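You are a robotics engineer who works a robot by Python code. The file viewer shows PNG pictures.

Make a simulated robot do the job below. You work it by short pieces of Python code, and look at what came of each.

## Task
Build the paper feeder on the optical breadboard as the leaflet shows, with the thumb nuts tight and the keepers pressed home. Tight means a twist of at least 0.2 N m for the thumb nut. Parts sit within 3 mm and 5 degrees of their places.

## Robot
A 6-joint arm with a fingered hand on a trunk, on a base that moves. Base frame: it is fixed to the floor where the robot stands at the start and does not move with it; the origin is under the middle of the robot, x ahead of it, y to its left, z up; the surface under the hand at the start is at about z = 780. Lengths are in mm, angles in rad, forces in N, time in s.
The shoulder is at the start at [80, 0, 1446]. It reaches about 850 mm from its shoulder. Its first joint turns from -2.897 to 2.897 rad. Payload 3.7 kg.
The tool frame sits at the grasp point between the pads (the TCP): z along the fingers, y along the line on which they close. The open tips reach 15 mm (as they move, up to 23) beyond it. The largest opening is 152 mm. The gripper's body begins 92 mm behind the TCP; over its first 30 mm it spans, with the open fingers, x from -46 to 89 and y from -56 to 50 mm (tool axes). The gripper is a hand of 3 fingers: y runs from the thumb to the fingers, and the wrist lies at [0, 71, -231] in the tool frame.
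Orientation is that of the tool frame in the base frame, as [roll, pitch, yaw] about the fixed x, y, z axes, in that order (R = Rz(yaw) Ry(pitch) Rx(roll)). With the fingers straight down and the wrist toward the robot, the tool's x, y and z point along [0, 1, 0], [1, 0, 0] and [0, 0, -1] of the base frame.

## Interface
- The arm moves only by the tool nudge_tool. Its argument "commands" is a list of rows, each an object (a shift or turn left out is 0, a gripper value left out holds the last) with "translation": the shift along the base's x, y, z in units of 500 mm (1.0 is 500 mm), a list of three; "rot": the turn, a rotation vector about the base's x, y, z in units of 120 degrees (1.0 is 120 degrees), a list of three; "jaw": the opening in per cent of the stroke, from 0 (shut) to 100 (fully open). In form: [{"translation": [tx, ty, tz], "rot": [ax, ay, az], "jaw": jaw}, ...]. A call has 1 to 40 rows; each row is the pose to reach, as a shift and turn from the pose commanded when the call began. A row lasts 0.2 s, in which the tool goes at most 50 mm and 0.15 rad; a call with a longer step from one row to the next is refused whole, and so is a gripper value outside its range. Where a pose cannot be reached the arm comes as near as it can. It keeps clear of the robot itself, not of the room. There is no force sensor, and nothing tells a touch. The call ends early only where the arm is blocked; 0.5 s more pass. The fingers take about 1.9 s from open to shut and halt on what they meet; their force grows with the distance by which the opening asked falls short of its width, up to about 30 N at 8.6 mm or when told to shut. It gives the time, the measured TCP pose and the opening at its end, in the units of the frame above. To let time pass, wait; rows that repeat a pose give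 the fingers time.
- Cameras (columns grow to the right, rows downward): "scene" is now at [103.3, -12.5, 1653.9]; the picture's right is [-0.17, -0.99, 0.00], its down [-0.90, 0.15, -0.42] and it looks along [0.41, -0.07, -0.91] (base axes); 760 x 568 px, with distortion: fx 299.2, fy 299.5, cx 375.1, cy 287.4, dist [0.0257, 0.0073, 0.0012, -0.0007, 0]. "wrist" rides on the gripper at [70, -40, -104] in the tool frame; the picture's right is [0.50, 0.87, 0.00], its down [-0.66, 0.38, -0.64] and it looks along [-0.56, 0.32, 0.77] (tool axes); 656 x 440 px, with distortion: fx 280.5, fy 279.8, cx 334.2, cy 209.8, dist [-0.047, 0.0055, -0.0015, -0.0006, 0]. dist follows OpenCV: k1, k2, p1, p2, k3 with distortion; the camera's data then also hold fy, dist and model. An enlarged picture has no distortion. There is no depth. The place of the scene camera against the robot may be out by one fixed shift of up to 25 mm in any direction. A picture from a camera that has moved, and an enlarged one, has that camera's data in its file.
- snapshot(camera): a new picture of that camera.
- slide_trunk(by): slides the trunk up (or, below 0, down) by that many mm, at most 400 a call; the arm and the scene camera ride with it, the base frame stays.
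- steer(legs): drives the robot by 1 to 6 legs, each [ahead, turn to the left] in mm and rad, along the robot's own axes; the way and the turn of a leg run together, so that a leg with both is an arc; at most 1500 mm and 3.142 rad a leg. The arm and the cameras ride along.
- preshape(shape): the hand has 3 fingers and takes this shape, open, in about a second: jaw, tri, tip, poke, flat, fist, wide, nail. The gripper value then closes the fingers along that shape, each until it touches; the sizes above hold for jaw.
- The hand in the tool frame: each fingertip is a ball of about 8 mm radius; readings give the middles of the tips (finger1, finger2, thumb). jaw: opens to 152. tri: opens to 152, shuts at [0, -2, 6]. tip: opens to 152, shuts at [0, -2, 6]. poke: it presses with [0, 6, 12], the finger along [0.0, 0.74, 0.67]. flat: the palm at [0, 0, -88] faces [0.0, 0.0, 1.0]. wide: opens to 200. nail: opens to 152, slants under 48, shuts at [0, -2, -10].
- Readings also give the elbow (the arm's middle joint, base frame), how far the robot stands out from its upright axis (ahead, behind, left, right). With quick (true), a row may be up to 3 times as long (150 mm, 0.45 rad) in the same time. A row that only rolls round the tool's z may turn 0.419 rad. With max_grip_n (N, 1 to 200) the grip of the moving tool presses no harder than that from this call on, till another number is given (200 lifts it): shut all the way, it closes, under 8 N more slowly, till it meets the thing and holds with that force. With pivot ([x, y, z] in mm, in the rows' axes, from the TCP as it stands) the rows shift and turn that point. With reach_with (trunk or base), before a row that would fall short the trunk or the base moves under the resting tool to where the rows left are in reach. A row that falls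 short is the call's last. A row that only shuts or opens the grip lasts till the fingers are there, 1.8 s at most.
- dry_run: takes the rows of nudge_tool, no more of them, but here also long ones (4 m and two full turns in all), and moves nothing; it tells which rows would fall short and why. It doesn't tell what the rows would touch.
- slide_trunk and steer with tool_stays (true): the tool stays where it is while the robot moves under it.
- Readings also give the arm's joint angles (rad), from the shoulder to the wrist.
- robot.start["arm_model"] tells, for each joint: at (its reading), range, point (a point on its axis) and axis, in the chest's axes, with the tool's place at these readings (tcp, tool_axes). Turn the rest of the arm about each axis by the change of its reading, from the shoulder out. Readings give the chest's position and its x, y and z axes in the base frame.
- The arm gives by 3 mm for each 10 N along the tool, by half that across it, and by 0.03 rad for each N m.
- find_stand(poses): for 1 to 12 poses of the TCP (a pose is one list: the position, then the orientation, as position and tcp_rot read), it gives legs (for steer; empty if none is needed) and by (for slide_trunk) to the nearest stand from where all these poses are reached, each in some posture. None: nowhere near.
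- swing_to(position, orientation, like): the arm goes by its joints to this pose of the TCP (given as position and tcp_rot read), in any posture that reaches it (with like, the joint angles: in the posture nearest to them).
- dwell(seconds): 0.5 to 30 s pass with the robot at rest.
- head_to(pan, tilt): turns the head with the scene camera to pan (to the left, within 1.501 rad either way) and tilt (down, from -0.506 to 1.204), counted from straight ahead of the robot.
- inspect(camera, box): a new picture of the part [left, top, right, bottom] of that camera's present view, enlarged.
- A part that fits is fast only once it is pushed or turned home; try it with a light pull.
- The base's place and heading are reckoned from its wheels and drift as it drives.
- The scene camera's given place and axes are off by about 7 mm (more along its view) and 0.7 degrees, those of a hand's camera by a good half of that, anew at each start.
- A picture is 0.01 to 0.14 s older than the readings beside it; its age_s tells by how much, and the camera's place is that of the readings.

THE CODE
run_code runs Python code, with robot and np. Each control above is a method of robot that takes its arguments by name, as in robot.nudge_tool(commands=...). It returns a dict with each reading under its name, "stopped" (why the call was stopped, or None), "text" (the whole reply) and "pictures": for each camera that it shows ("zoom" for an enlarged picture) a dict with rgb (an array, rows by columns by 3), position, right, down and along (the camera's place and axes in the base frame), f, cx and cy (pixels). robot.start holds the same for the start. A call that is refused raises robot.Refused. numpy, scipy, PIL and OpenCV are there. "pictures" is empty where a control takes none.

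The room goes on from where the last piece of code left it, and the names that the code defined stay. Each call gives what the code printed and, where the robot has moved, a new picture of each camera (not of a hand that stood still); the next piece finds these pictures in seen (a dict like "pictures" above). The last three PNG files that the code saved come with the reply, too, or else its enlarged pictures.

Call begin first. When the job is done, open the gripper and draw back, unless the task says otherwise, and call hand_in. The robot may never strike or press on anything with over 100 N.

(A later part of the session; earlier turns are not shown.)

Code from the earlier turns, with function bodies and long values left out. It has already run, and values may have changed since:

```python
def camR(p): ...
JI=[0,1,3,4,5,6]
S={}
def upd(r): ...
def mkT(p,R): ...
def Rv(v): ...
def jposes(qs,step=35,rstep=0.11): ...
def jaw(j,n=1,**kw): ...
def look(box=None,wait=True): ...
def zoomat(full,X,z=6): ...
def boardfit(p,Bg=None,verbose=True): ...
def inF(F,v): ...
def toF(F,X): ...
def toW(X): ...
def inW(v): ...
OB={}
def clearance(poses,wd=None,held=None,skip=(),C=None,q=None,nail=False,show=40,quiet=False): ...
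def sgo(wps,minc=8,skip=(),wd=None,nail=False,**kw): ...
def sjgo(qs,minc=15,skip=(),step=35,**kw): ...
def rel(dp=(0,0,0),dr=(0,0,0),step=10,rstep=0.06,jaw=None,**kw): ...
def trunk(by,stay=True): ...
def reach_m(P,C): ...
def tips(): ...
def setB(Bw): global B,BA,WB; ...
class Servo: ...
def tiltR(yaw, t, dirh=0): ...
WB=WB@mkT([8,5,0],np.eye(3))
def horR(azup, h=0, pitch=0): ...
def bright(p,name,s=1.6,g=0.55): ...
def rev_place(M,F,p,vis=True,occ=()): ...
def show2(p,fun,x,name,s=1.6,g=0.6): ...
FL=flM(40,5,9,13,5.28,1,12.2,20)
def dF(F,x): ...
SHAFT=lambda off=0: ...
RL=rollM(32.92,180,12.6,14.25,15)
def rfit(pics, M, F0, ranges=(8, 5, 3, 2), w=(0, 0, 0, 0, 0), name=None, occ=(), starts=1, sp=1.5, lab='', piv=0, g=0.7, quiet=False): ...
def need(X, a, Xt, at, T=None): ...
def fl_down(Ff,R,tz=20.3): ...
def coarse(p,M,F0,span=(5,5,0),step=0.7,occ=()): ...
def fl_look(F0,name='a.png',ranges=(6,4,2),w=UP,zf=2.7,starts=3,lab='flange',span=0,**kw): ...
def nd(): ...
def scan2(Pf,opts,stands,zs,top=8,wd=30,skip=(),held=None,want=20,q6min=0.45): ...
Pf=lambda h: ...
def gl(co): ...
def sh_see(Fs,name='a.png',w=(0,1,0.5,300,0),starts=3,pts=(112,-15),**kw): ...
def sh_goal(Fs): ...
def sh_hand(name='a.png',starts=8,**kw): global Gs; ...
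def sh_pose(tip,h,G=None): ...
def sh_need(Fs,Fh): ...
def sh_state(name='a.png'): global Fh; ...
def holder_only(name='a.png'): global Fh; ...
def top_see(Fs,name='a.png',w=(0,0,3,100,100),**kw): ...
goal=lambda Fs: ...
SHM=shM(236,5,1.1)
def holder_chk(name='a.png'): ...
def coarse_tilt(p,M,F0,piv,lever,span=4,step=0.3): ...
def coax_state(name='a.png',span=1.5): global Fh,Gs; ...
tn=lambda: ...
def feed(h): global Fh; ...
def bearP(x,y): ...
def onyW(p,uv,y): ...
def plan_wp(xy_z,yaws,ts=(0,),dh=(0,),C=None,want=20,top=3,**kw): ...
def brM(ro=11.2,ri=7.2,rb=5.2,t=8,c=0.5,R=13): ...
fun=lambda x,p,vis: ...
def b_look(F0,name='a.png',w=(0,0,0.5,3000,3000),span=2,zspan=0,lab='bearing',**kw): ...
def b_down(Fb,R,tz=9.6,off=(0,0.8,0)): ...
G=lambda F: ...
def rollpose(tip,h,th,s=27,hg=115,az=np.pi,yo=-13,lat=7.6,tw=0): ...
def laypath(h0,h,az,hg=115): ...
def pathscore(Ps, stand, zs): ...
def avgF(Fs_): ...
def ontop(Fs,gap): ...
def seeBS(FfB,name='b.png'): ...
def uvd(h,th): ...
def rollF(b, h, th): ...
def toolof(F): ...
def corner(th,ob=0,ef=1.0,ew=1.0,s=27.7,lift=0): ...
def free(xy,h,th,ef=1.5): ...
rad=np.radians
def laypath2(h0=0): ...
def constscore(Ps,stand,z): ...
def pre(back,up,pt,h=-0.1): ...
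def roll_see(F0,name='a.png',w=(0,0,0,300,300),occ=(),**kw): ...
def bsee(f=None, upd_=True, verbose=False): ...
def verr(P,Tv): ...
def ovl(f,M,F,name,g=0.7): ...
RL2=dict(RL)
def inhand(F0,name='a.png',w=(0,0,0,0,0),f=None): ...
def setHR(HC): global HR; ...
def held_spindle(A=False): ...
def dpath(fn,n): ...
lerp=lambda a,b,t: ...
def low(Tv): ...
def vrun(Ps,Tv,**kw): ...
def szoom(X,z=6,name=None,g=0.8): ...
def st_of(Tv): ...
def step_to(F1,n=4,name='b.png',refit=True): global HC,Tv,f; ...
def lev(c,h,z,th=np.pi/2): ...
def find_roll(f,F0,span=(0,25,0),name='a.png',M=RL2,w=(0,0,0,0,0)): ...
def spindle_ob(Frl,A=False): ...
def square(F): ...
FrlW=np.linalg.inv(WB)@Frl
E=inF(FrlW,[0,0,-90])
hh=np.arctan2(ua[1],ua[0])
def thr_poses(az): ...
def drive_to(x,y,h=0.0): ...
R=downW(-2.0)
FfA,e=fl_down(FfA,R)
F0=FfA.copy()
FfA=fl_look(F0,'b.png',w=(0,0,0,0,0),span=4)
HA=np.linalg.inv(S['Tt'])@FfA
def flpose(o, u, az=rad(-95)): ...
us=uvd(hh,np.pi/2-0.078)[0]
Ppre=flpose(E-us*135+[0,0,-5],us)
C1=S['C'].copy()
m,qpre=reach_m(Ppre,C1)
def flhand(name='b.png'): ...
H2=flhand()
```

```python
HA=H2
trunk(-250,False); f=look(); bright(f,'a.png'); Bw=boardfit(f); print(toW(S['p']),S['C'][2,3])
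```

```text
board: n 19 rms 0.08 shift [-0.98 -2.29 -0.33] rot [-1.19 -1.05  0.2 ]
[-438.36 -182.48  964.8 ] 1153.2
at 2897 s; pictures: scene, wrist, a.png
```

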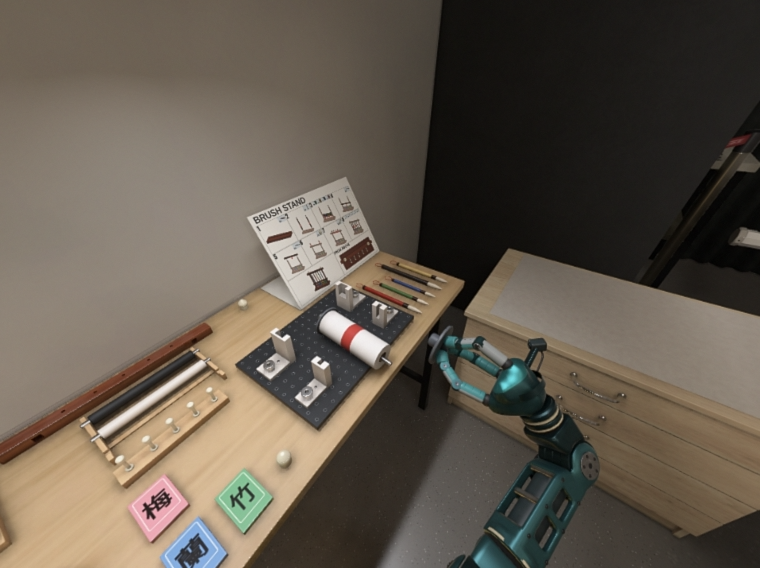

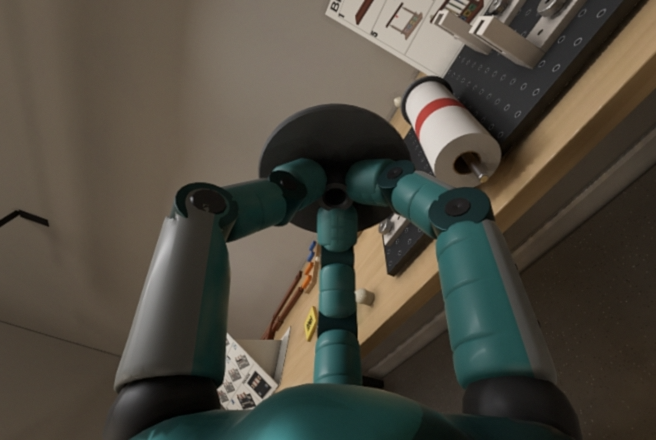

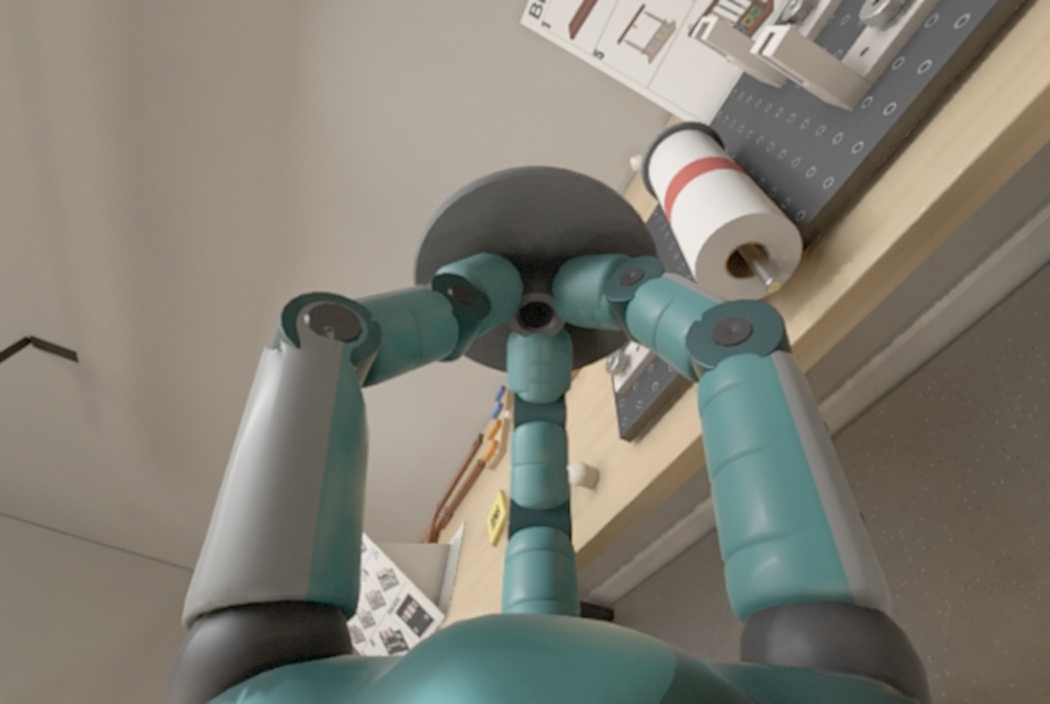

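```python
setB(Bw)
Frl=WB@FrlW
z1=zoomat(f,inF(Frl,[0,0,-50]),3.5); z2=zoomat(f,inF(Frl,[0,0,-100]),6)
Frl=square(rfit([z2,z1],RL2,coarse(z1,RL2,Frl,(3,3,0),0.6),ranges=(6,3,2),w=(0,0,0,0,0),name='a.png',lab='roll',starts=3,sp=0.7))
print(Frl[:3,:3].round(2))
def shaft_from(Frl,s=26):
    p1=inF(Frl,[0,-7.55,-89.4]); p2=inF(Frl,[0,-0.3,90]); a=(p2-p1)/np.linalg.norm(p2-p1); return square(mkT(p1+a*(117.75-s-0.6),np.array([a*0,a*0,a]).T))
Fs0=shaft_from(Frl)
Fsh=rfit([z2],SHM,coarse(z2,SHM,Fs0,(1.5,1.5,2),0.4,occ=[(RL,Frl)]),ranges=(5,3,2),w=(0,0,0,300,300),name='b.png',lab='shaft',starts=4,sp=0.4,piv=-110,occ=[(RL,Frl)],g=0.9)
print('tip in roll',toF(Frl,inF(Fsh,[0,0,-117.75])),toF(Frl,inF(Fs0,[0,0,-117.75])))
V1=(z2,Frl.copy())
```

```text
roll W [-196.79 -194.28  833.15] axis [0.998, -0.052, 0.039] fit 307/460
[[ 0.2  -0.04  0.98]
 [ 0.98  0.01 -0.2 ]
 [-0.    1.    0.04]]
shaft W [-192.76 -194.92  828.2 ] axis [0.996, -0.041, 0.08] fit 50/61
tip in roll [  -1.69   -9.88 -113.79] [   0.     -8.62 -115.98]
at 2897 s; pictures: a.png, b.png
```

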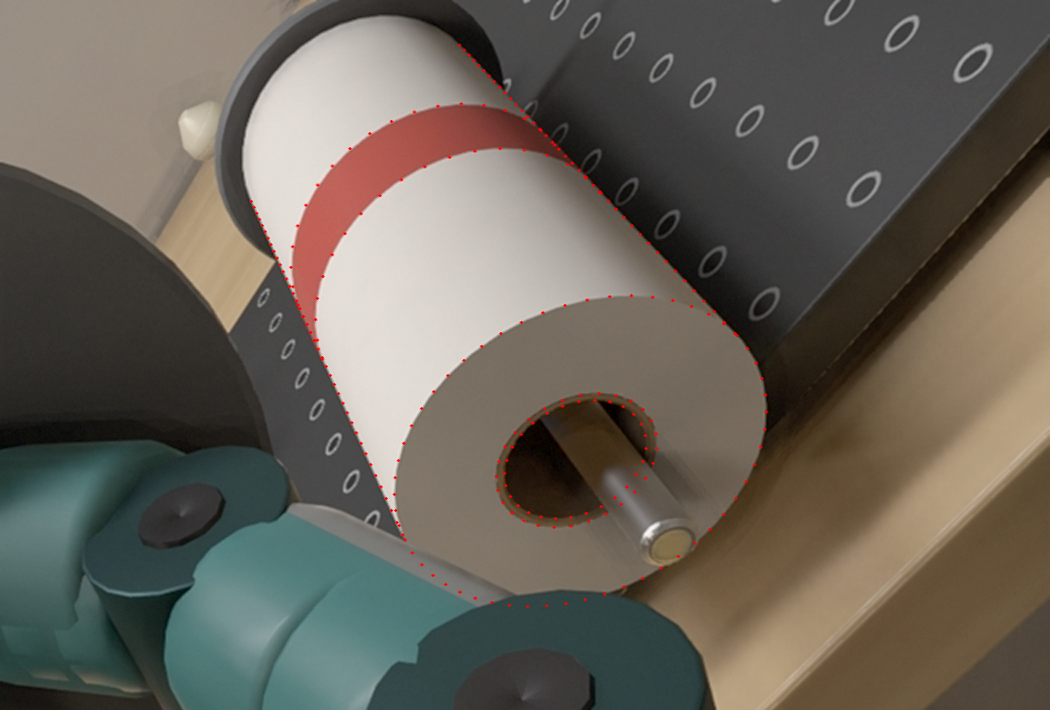

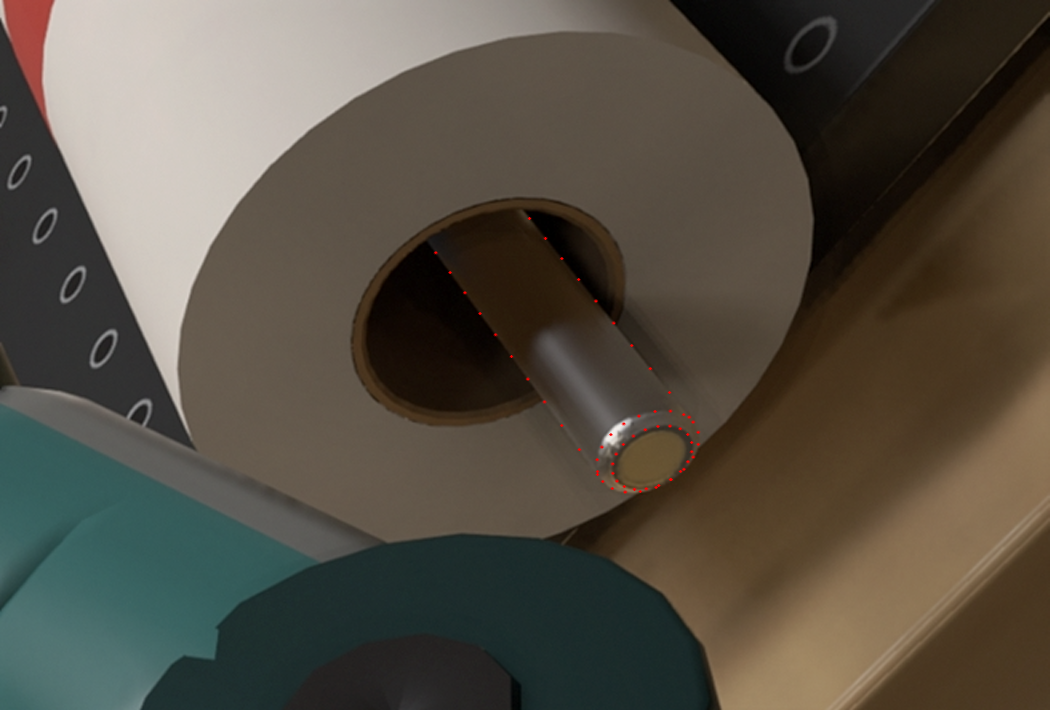

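```python
def rel_pic(p,F):
    # the picture's camera expressed in frame F, so that views from different moments can be fitted together
    p=dict(p); T=np.linalg.inv(F)@mkT(p['position'],camR(p)); p['position']=T[:3,3].copy(); p['right'],p['down'],p['along']=T[:3,0].copy(),T[:3,1].copy(),T[:3,2].copy(); return p
views=[rel_pic(V1[0],V1[1])]
trunk(-95,False); f=look(); bright(f,'a.png')
z1=zoomat(f,inF(Frl,[0,0,-50]),3.5); z2=zoomat(f,inF(Frl,[0,0,-100]),6)
Frl2=square(rfit([z2,z1],RL2,coarse(z1,RL2,Frl,(3,3,0),0.6),ranges=(6,3,2),w=(0,0,0,0,0),name='b.png',lab='roll',starts=3,sp=0.7))
views.append(rel_pic(z2,Frl2))
zs=szoom(inF(Frl,[0,0,-80]),6,'c.png')
```

```text
roll W [-196.05 -193.79  832.22] axis [0.998, -0.053, 0.04] fit 212/452
at 2899 s; pictures: scene, wrist, a.png, b.png, c.png
```

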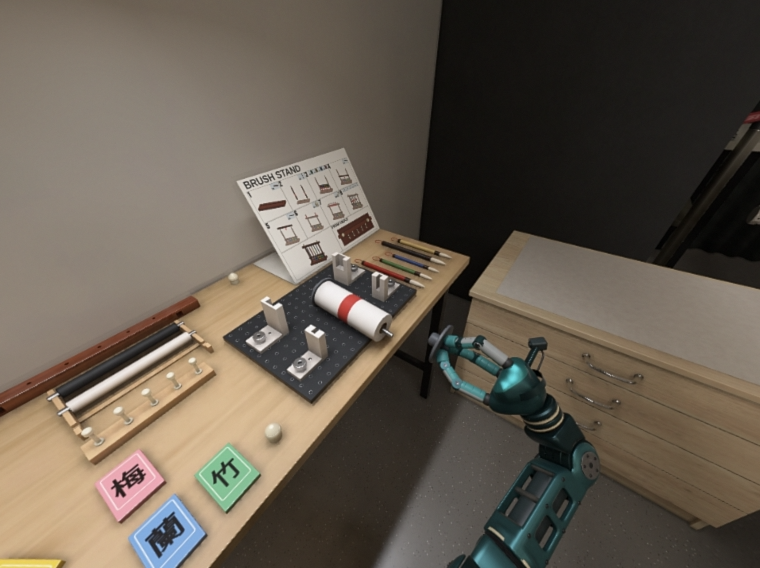

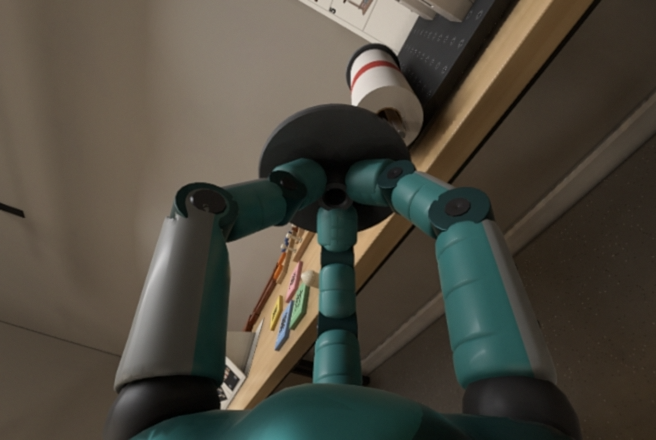

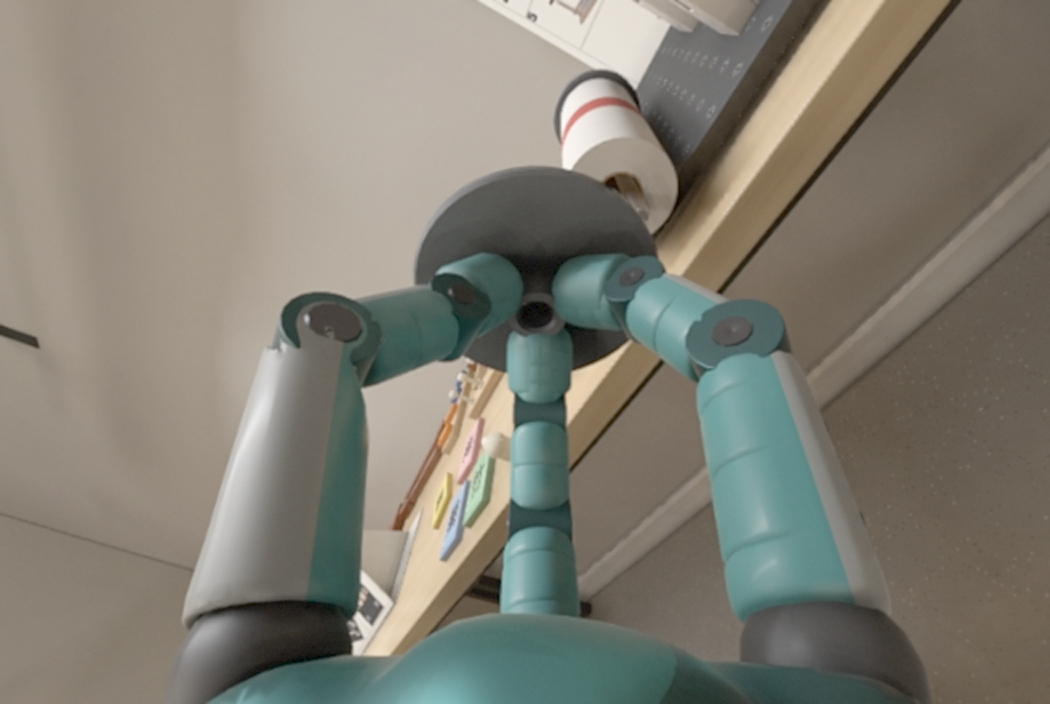

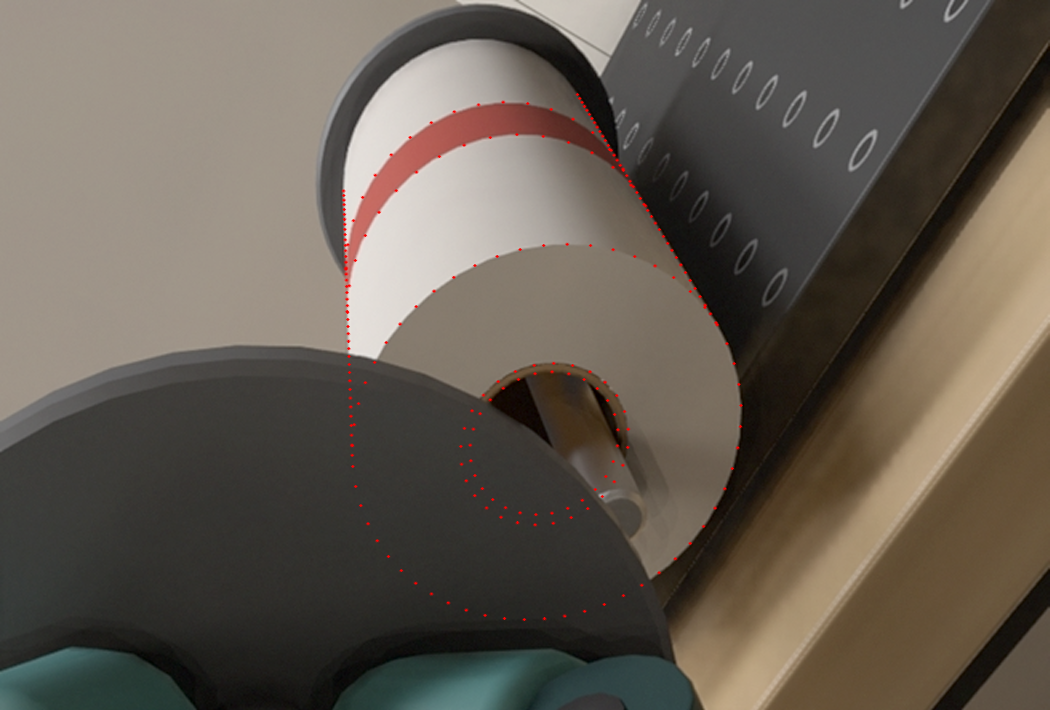

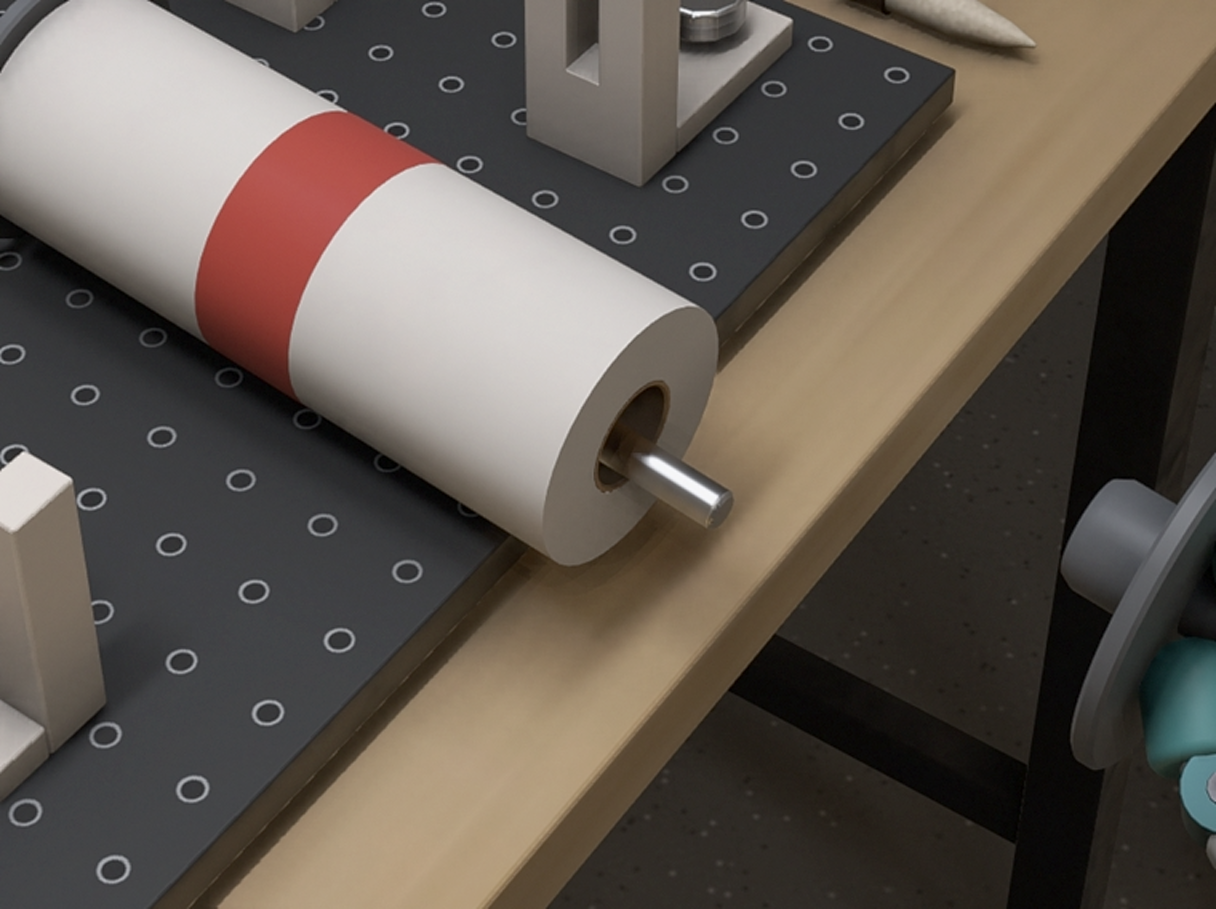

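```python
def sroll(F0,name=None,occ=(),zf=6):
    zs=szoom(inF(F0,[0,0,-70]),zf)
    F1=coarse(zs,RL2,F0,(8,8,8),1.6,occ=occ)
    F=square(rfit([zs],RL2,F1,ranges=(8,4,2),w=(0,0,0,100,100),name=name,lab='roll(scene)',starts=3,sp=0.7,occ=occ)); return zs,F
zs,Frs=sroll(Frl,'a.png')
vs=[views[0],rel_pic(zs,Frs)]
I4=np.eye(4); F0=np.linalg.inv(Frl)@Fsh
F0[:3,3]+=[-0.5,1.3,-2.2]
Fsr=rfit(vs,SHM,F0,ranges=(5,3,2),w=(0,0,0,200,200),name='b.png',lab='shaft',starts=5,sp=0.5,piv=-110,occ=[(RL,I4)],g=0.9)
print('tip in roll',inF(Fsr,[0,0,-117.75]),'at mouth',inF(Fsr,[0,0,-91.75]),'far',inF(Fsr,[0,0,88]),Fsr[:3,2])
```

```text
roll(scene) W [-189.03 -201.82  835.68] axis [0.998, -0.051, 0.039] fit 207/227
shaft W [-594.17  367.9     3.26] axis [0.006, 0.044, 0.999] fit 91/133
tip in roll [  -1.89   -9.43 -114.37] at mouth [ -1.58  -8.31 -88.39] far [ 0.58 -0.55 91.18] [0.01 0.04 1.  ]
at 2899 s; pictures: a.png, b.png
```

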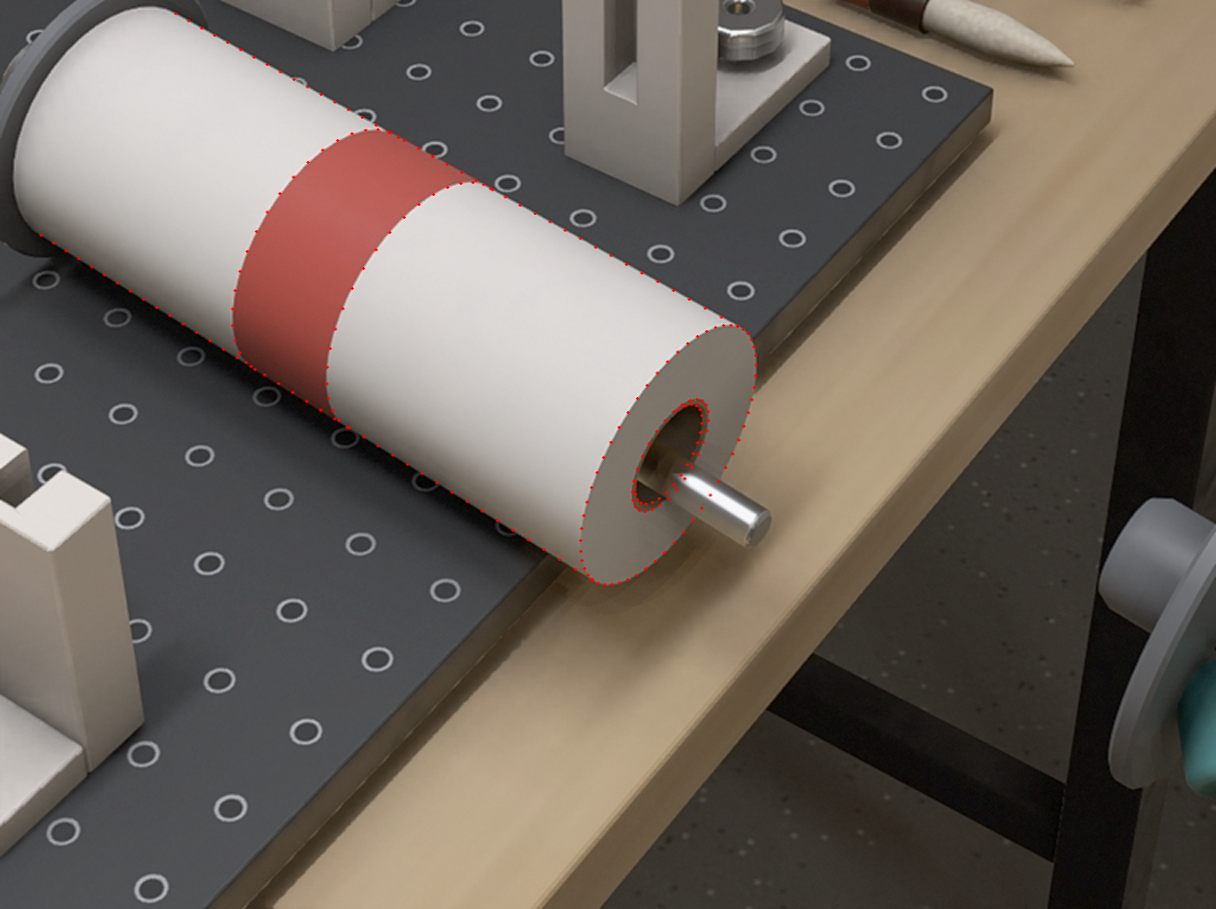

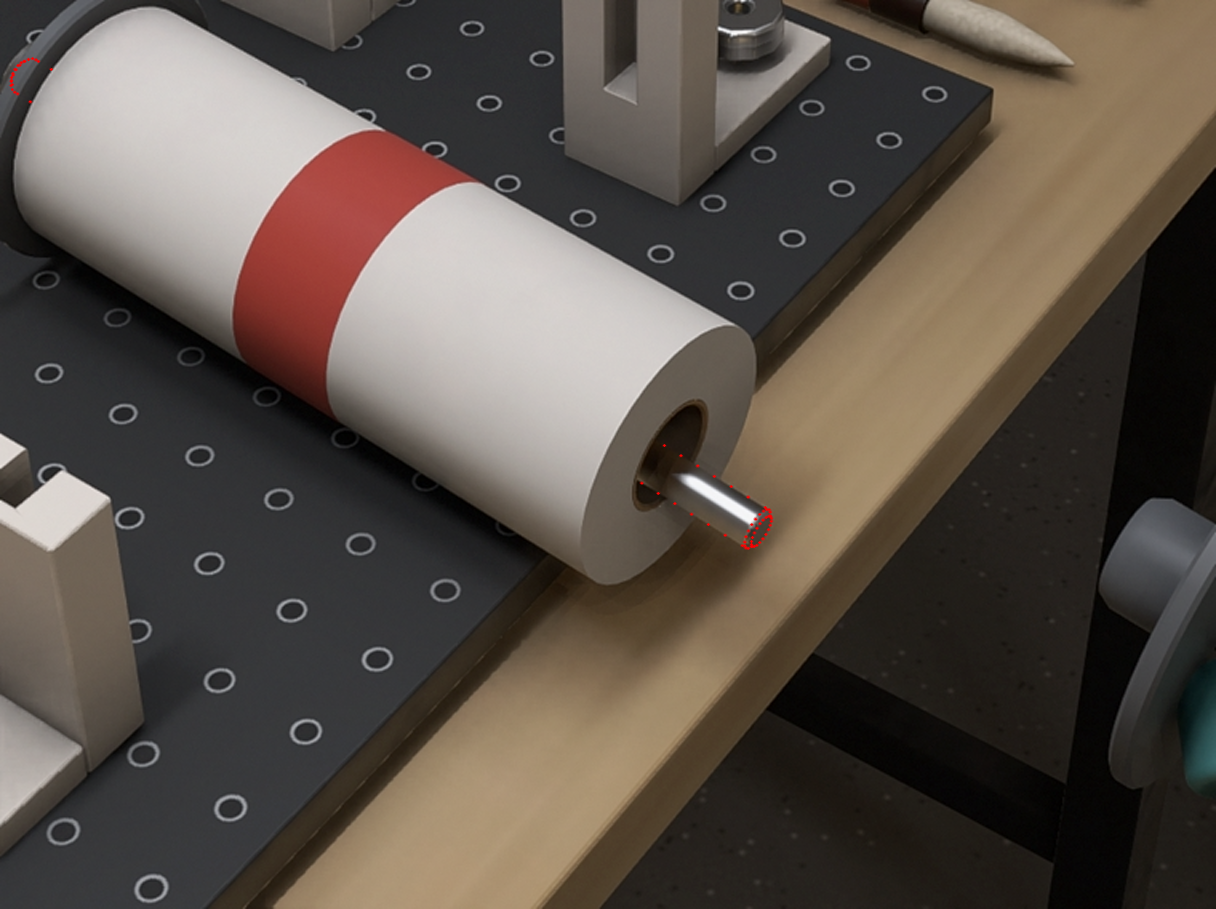

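```python
TIP=inF(Fsr,[0,0,-117.75]); AS=Fsr[:3,2].copy()
Frl=Frl2
trunk(1002-S['C'][2,3],False)
def onshaft(Frl,gap): 
    return inF(Frl,TIP-AS*(20+gap)),Frl[:3,:3]@AS
def flneed(o,u):
    X=S['Tt']@HA; return need(X[:3,3],-X[:3,2],o,u)
def wroll(F0,name='a.png',w=(0,0,0.3,300,300)):
    f=look(); occ=[(FL,f['Tt']@HA)]; z1=zoomat(f,inF(F0,[0,10,-30]),3.2)
    return square(rfit([z1],RL2,coarse(z1,RL2,F0,(2,2,0),0.5,occ=occ),ranges=(6,3,2),w=w,name=name,lab='roll',starts=3,sp=0.5,occ=occ))
Frl=wroll(Frl)
dp,dr=flneed(*onshaft(Frl,25)); print(WB[:3,:3].T@dp,dr*1000); rel(dp,dr,step=10)
Frl=wroll(Frl); dp,dr=flneed(*onshaft(Frl,25)); print(WB[:3,:3].T@dp,dr*1000)
zs,Frs=sroll(Frs)
Fp=Frs@np.linalg.inv(Frl)@S['Tt']@HA; print(FL)
ovl(zs,FL,Fp,'b.png')
```

```text
roll W [-196.15 -194.69  832.74] axis [0.998, -0.053, 0.04] fit 169/188
[63.3  -6.98 -3.7 ] [ 1.02 10.39 11.2 ]
roll W [-195.8  -194.44  832.75] axis [0.998, -0.053, 0.039] fit 133/150
[-0.17  0.41  0.27] [-0.51 -2.38  0.68]
roll(scene) W [-189.08 -201.73  835.61] axis [0.998, -0.052, 0.039] fit 206/225
{'cir': [(39, 5, 60), (40, 4, 60), (40, 1, 60), (9, 5, 24), (9, 18, 36), (5.28, 17, 28), (6.28, 18, 14)], 'sil': [(9, 5, 18, 6)], 'sol': [(5.28, 39, 0, 5), (5.28, 40, 1, 4), (5.28, 9, 5, 17), (6.28, 9, 5, 18), (5.28, 12.2, -20, 0)]}
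at 2903 s; pictures: scene, wrist, a.png, b.png
```

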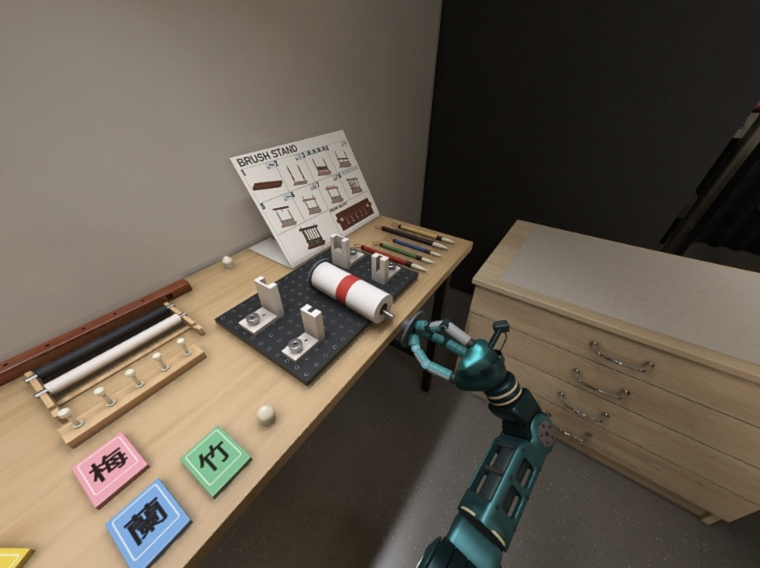

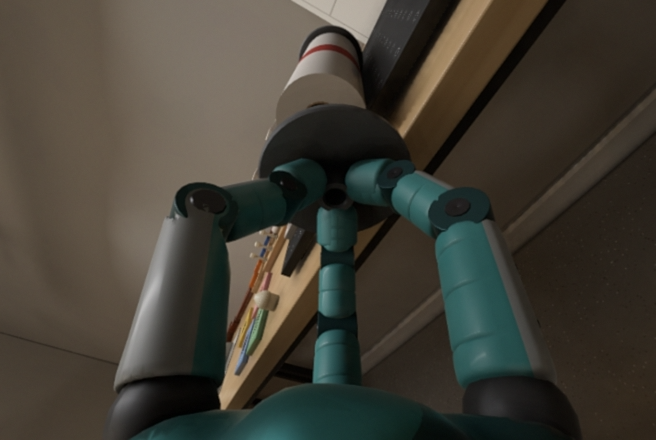

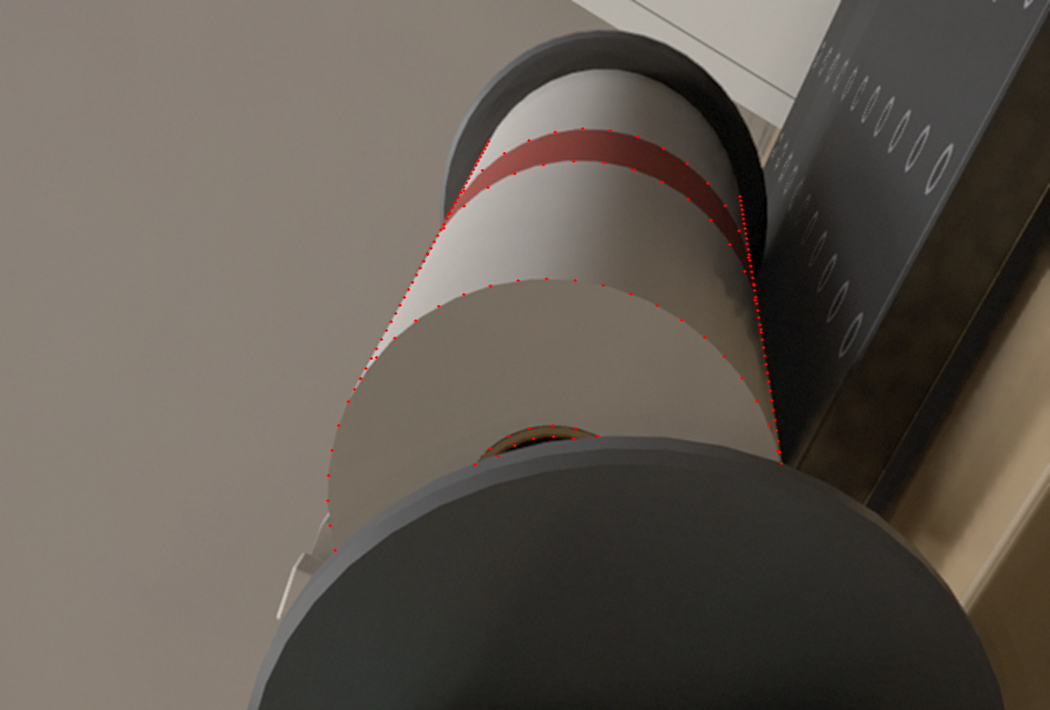

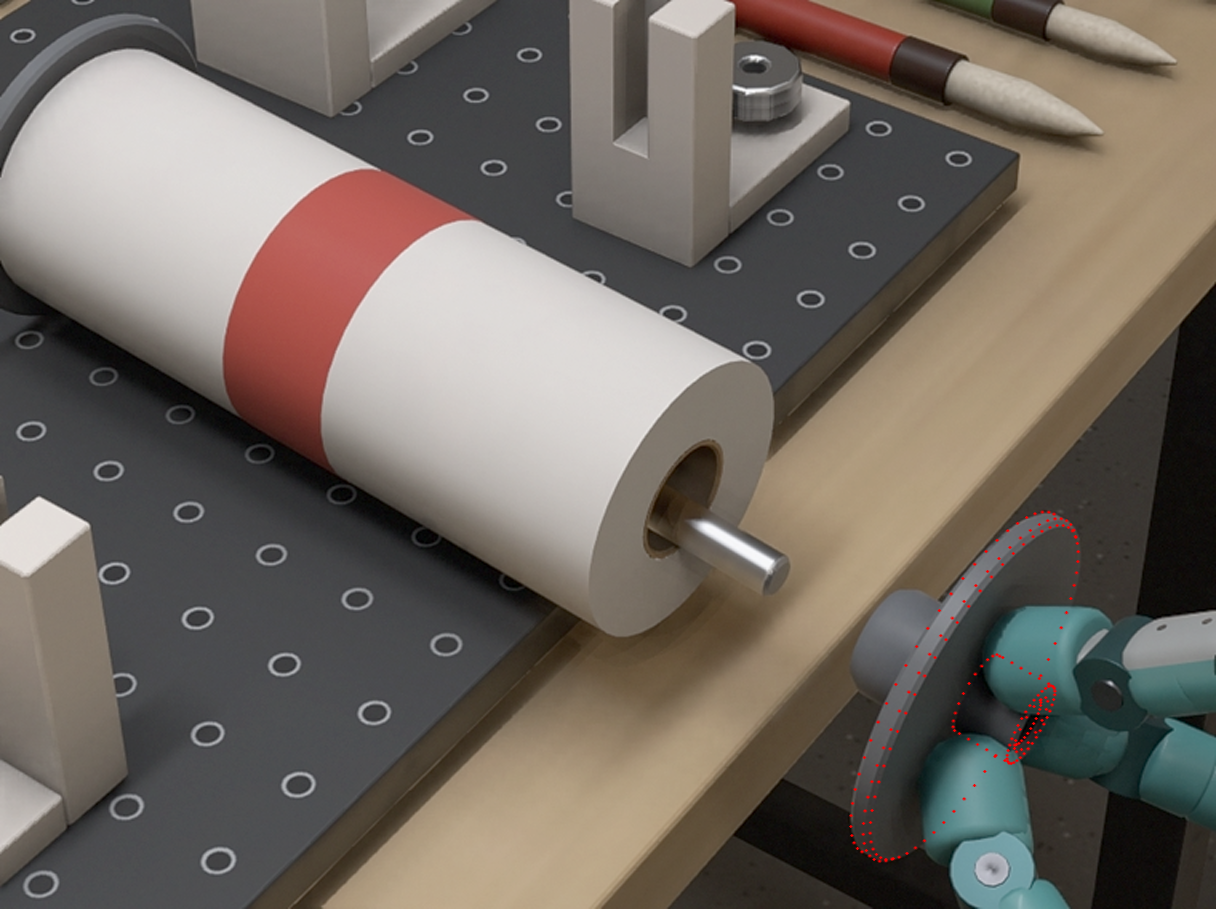

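```python
def scheck(name='b.png',zf=8):
    global Frs
    zs,Frs=sroll(Frs,occ=[(FL,Frs@np.linalg.inv(Frl)@S['Tt']@HA)]) if False else (None,Frs)
    zs=szoom(inF(Frs,[0,0,-70]),6); Fp=Frs@np.linalg.inv(Frl)@S['Tt']@HA; occ=[(FL,Fp)]
    Frs=square(rfit([zs],RL2,Frs,ranges=(6,3,2),w=(0,0,0,300,300),lab='roll(scene)',starts=2,sp=0.5,occ=occ))
    z=szoom(inF(Frs,[0,0,-115]),zf); Fp=Frs@np.linalg.inv(Frl)@S['Tt']@HA
    def fun(x,p,vis):
        a=rev_place(FL,Fp,p,True,()); b=rev_place(SHM,Frs@Fsr,p,True,[(RL,Frs),(FL,Fp)])
        return np.vstack([a[0],b[0]]),np.vstack([a[1],b[1]]),np.r_[a[2],b[2]]
    show2(z,fun,np.zeros(5),name,g=0.8)
sv=Servo(); us=Frl[:3,:3]@AS
sv.see(*flneed(*onshaft(Frl,0))); sv.move(-us*10,step=5)
Frl=wroll(Frl); sv.see(*flneed(*onshaft(Frl,0))); sv.move(-us*2,step=3)
Frl=wroll(Frl); dp,dr=flneed(*onshaft(Frl,0)); print(Frl[:3,:3].T@dp,dr*1000); sv.see(dp,dr)
scheck()
```

```text
roll W [-195.93 -193.95  832.19] axis [0.998, -0.053, 0.039] fit 124/132
roll W [-196.13 -194.29  832.41] axis [0.998, -0.052, 0.039] fit 121/129
[-0.06 -0.4   1.84] [0.41 2.27 0.23]
roll(scene) W [-188.97 -201.73  835.64] axis [0.998, -0.051, 0.039] fit 206/225
at 2906 s; pictures: scene, wrist, a.png, b.png
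```

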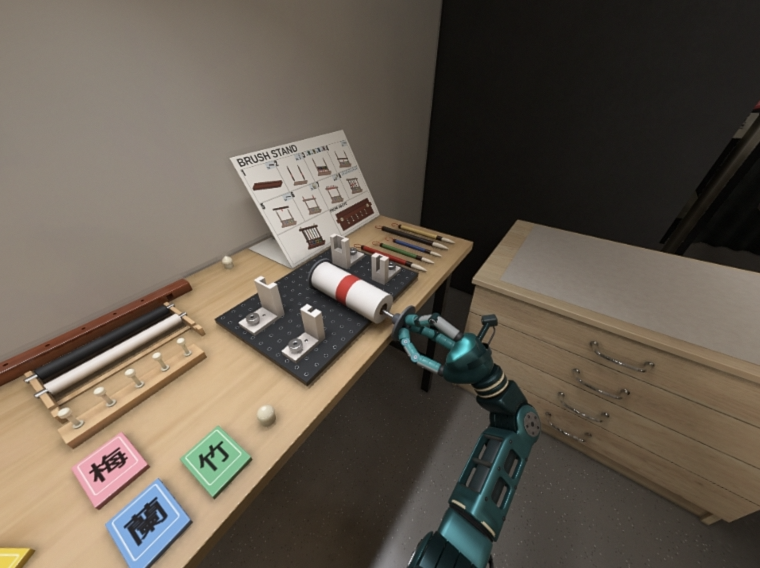

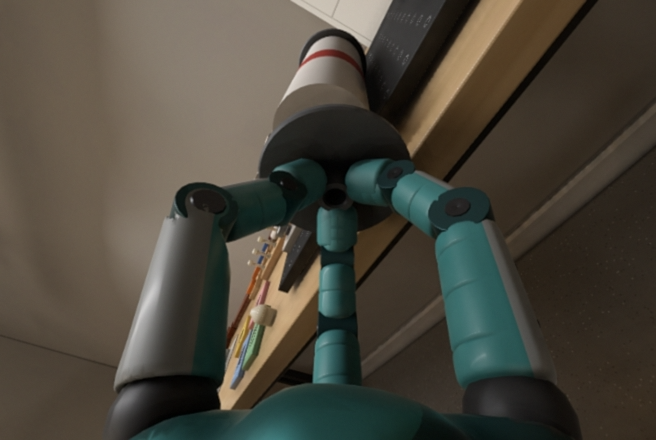

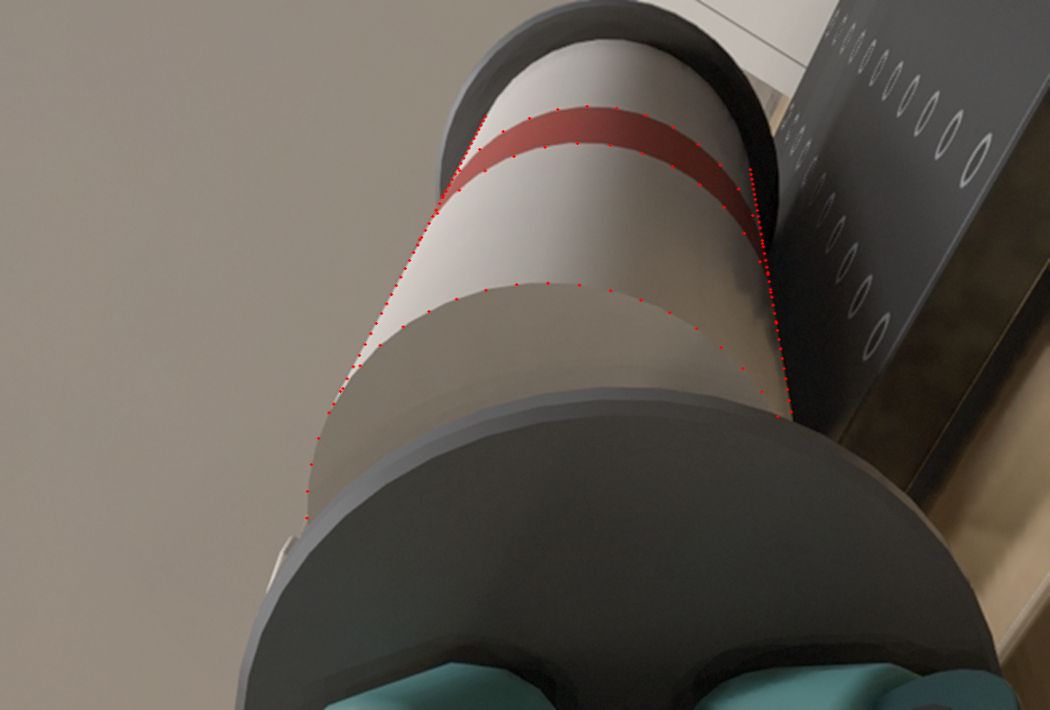

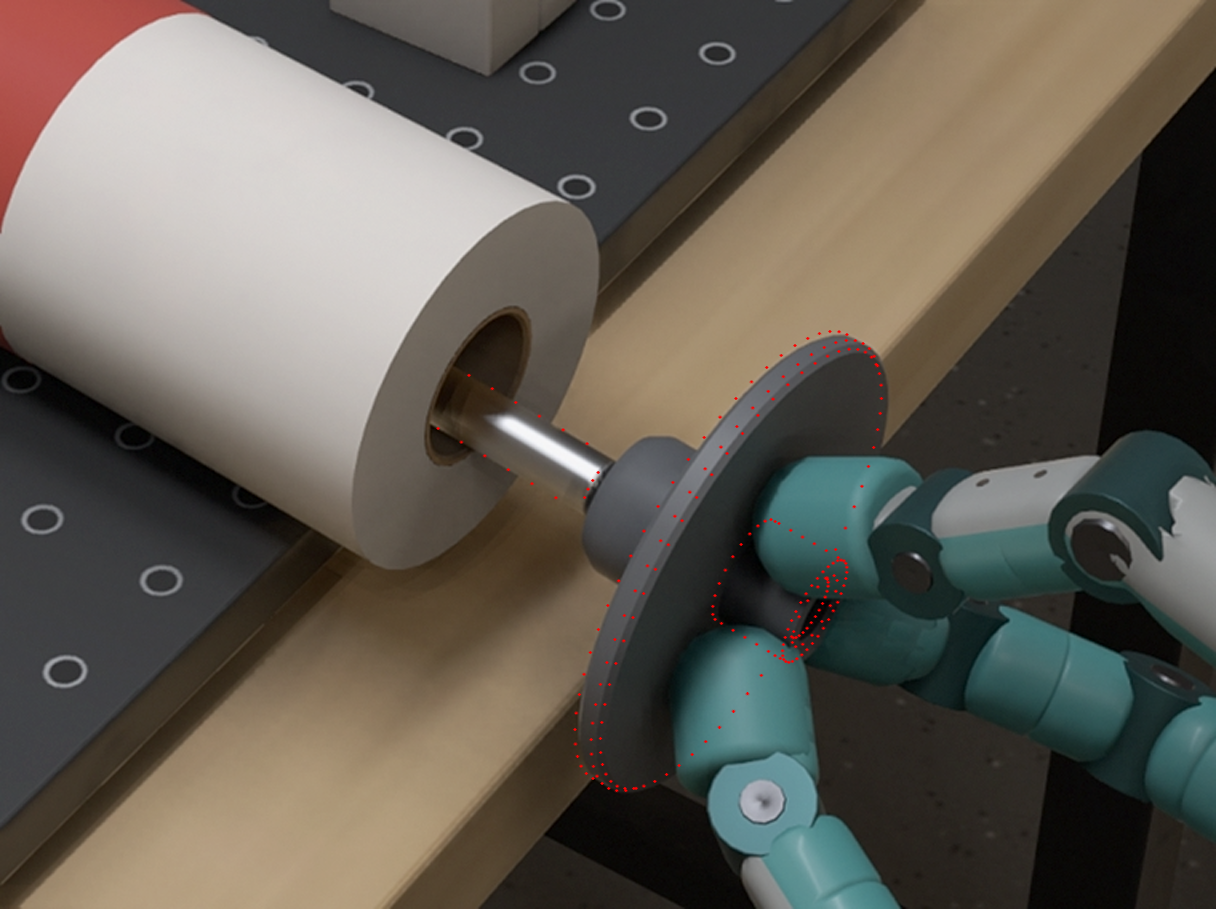

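```python
zB0=szoom(inF(Frs,[0,5,108]),12,'c.png',g=0.6)
sv.move(us*7,step=1.5)
Frl=wroll(Frl,name=None); dp,dr=flneed(*onshaft(Frl,0)); print(Frl[:3,:3].T@dp,dr*1000)
scheck(); zB1=szoom(inF(Frs,[0,5,108]),12,'a.png',g=0.6)
```

```text
roll W [-195.64 -194.15  832.7 ] axis [0.998, -0.052, 0.039] fit 114/125
[-0.35 -0.99 -7.92] [0.32 1.8  0.26]
roll(scene) W [-189.01 -201.79  835.63] axis [0.998, -0.051, 0.039] fit 203/225
at 2909 s; pictures: scene, wrist, c.png, b.png, a.png
```

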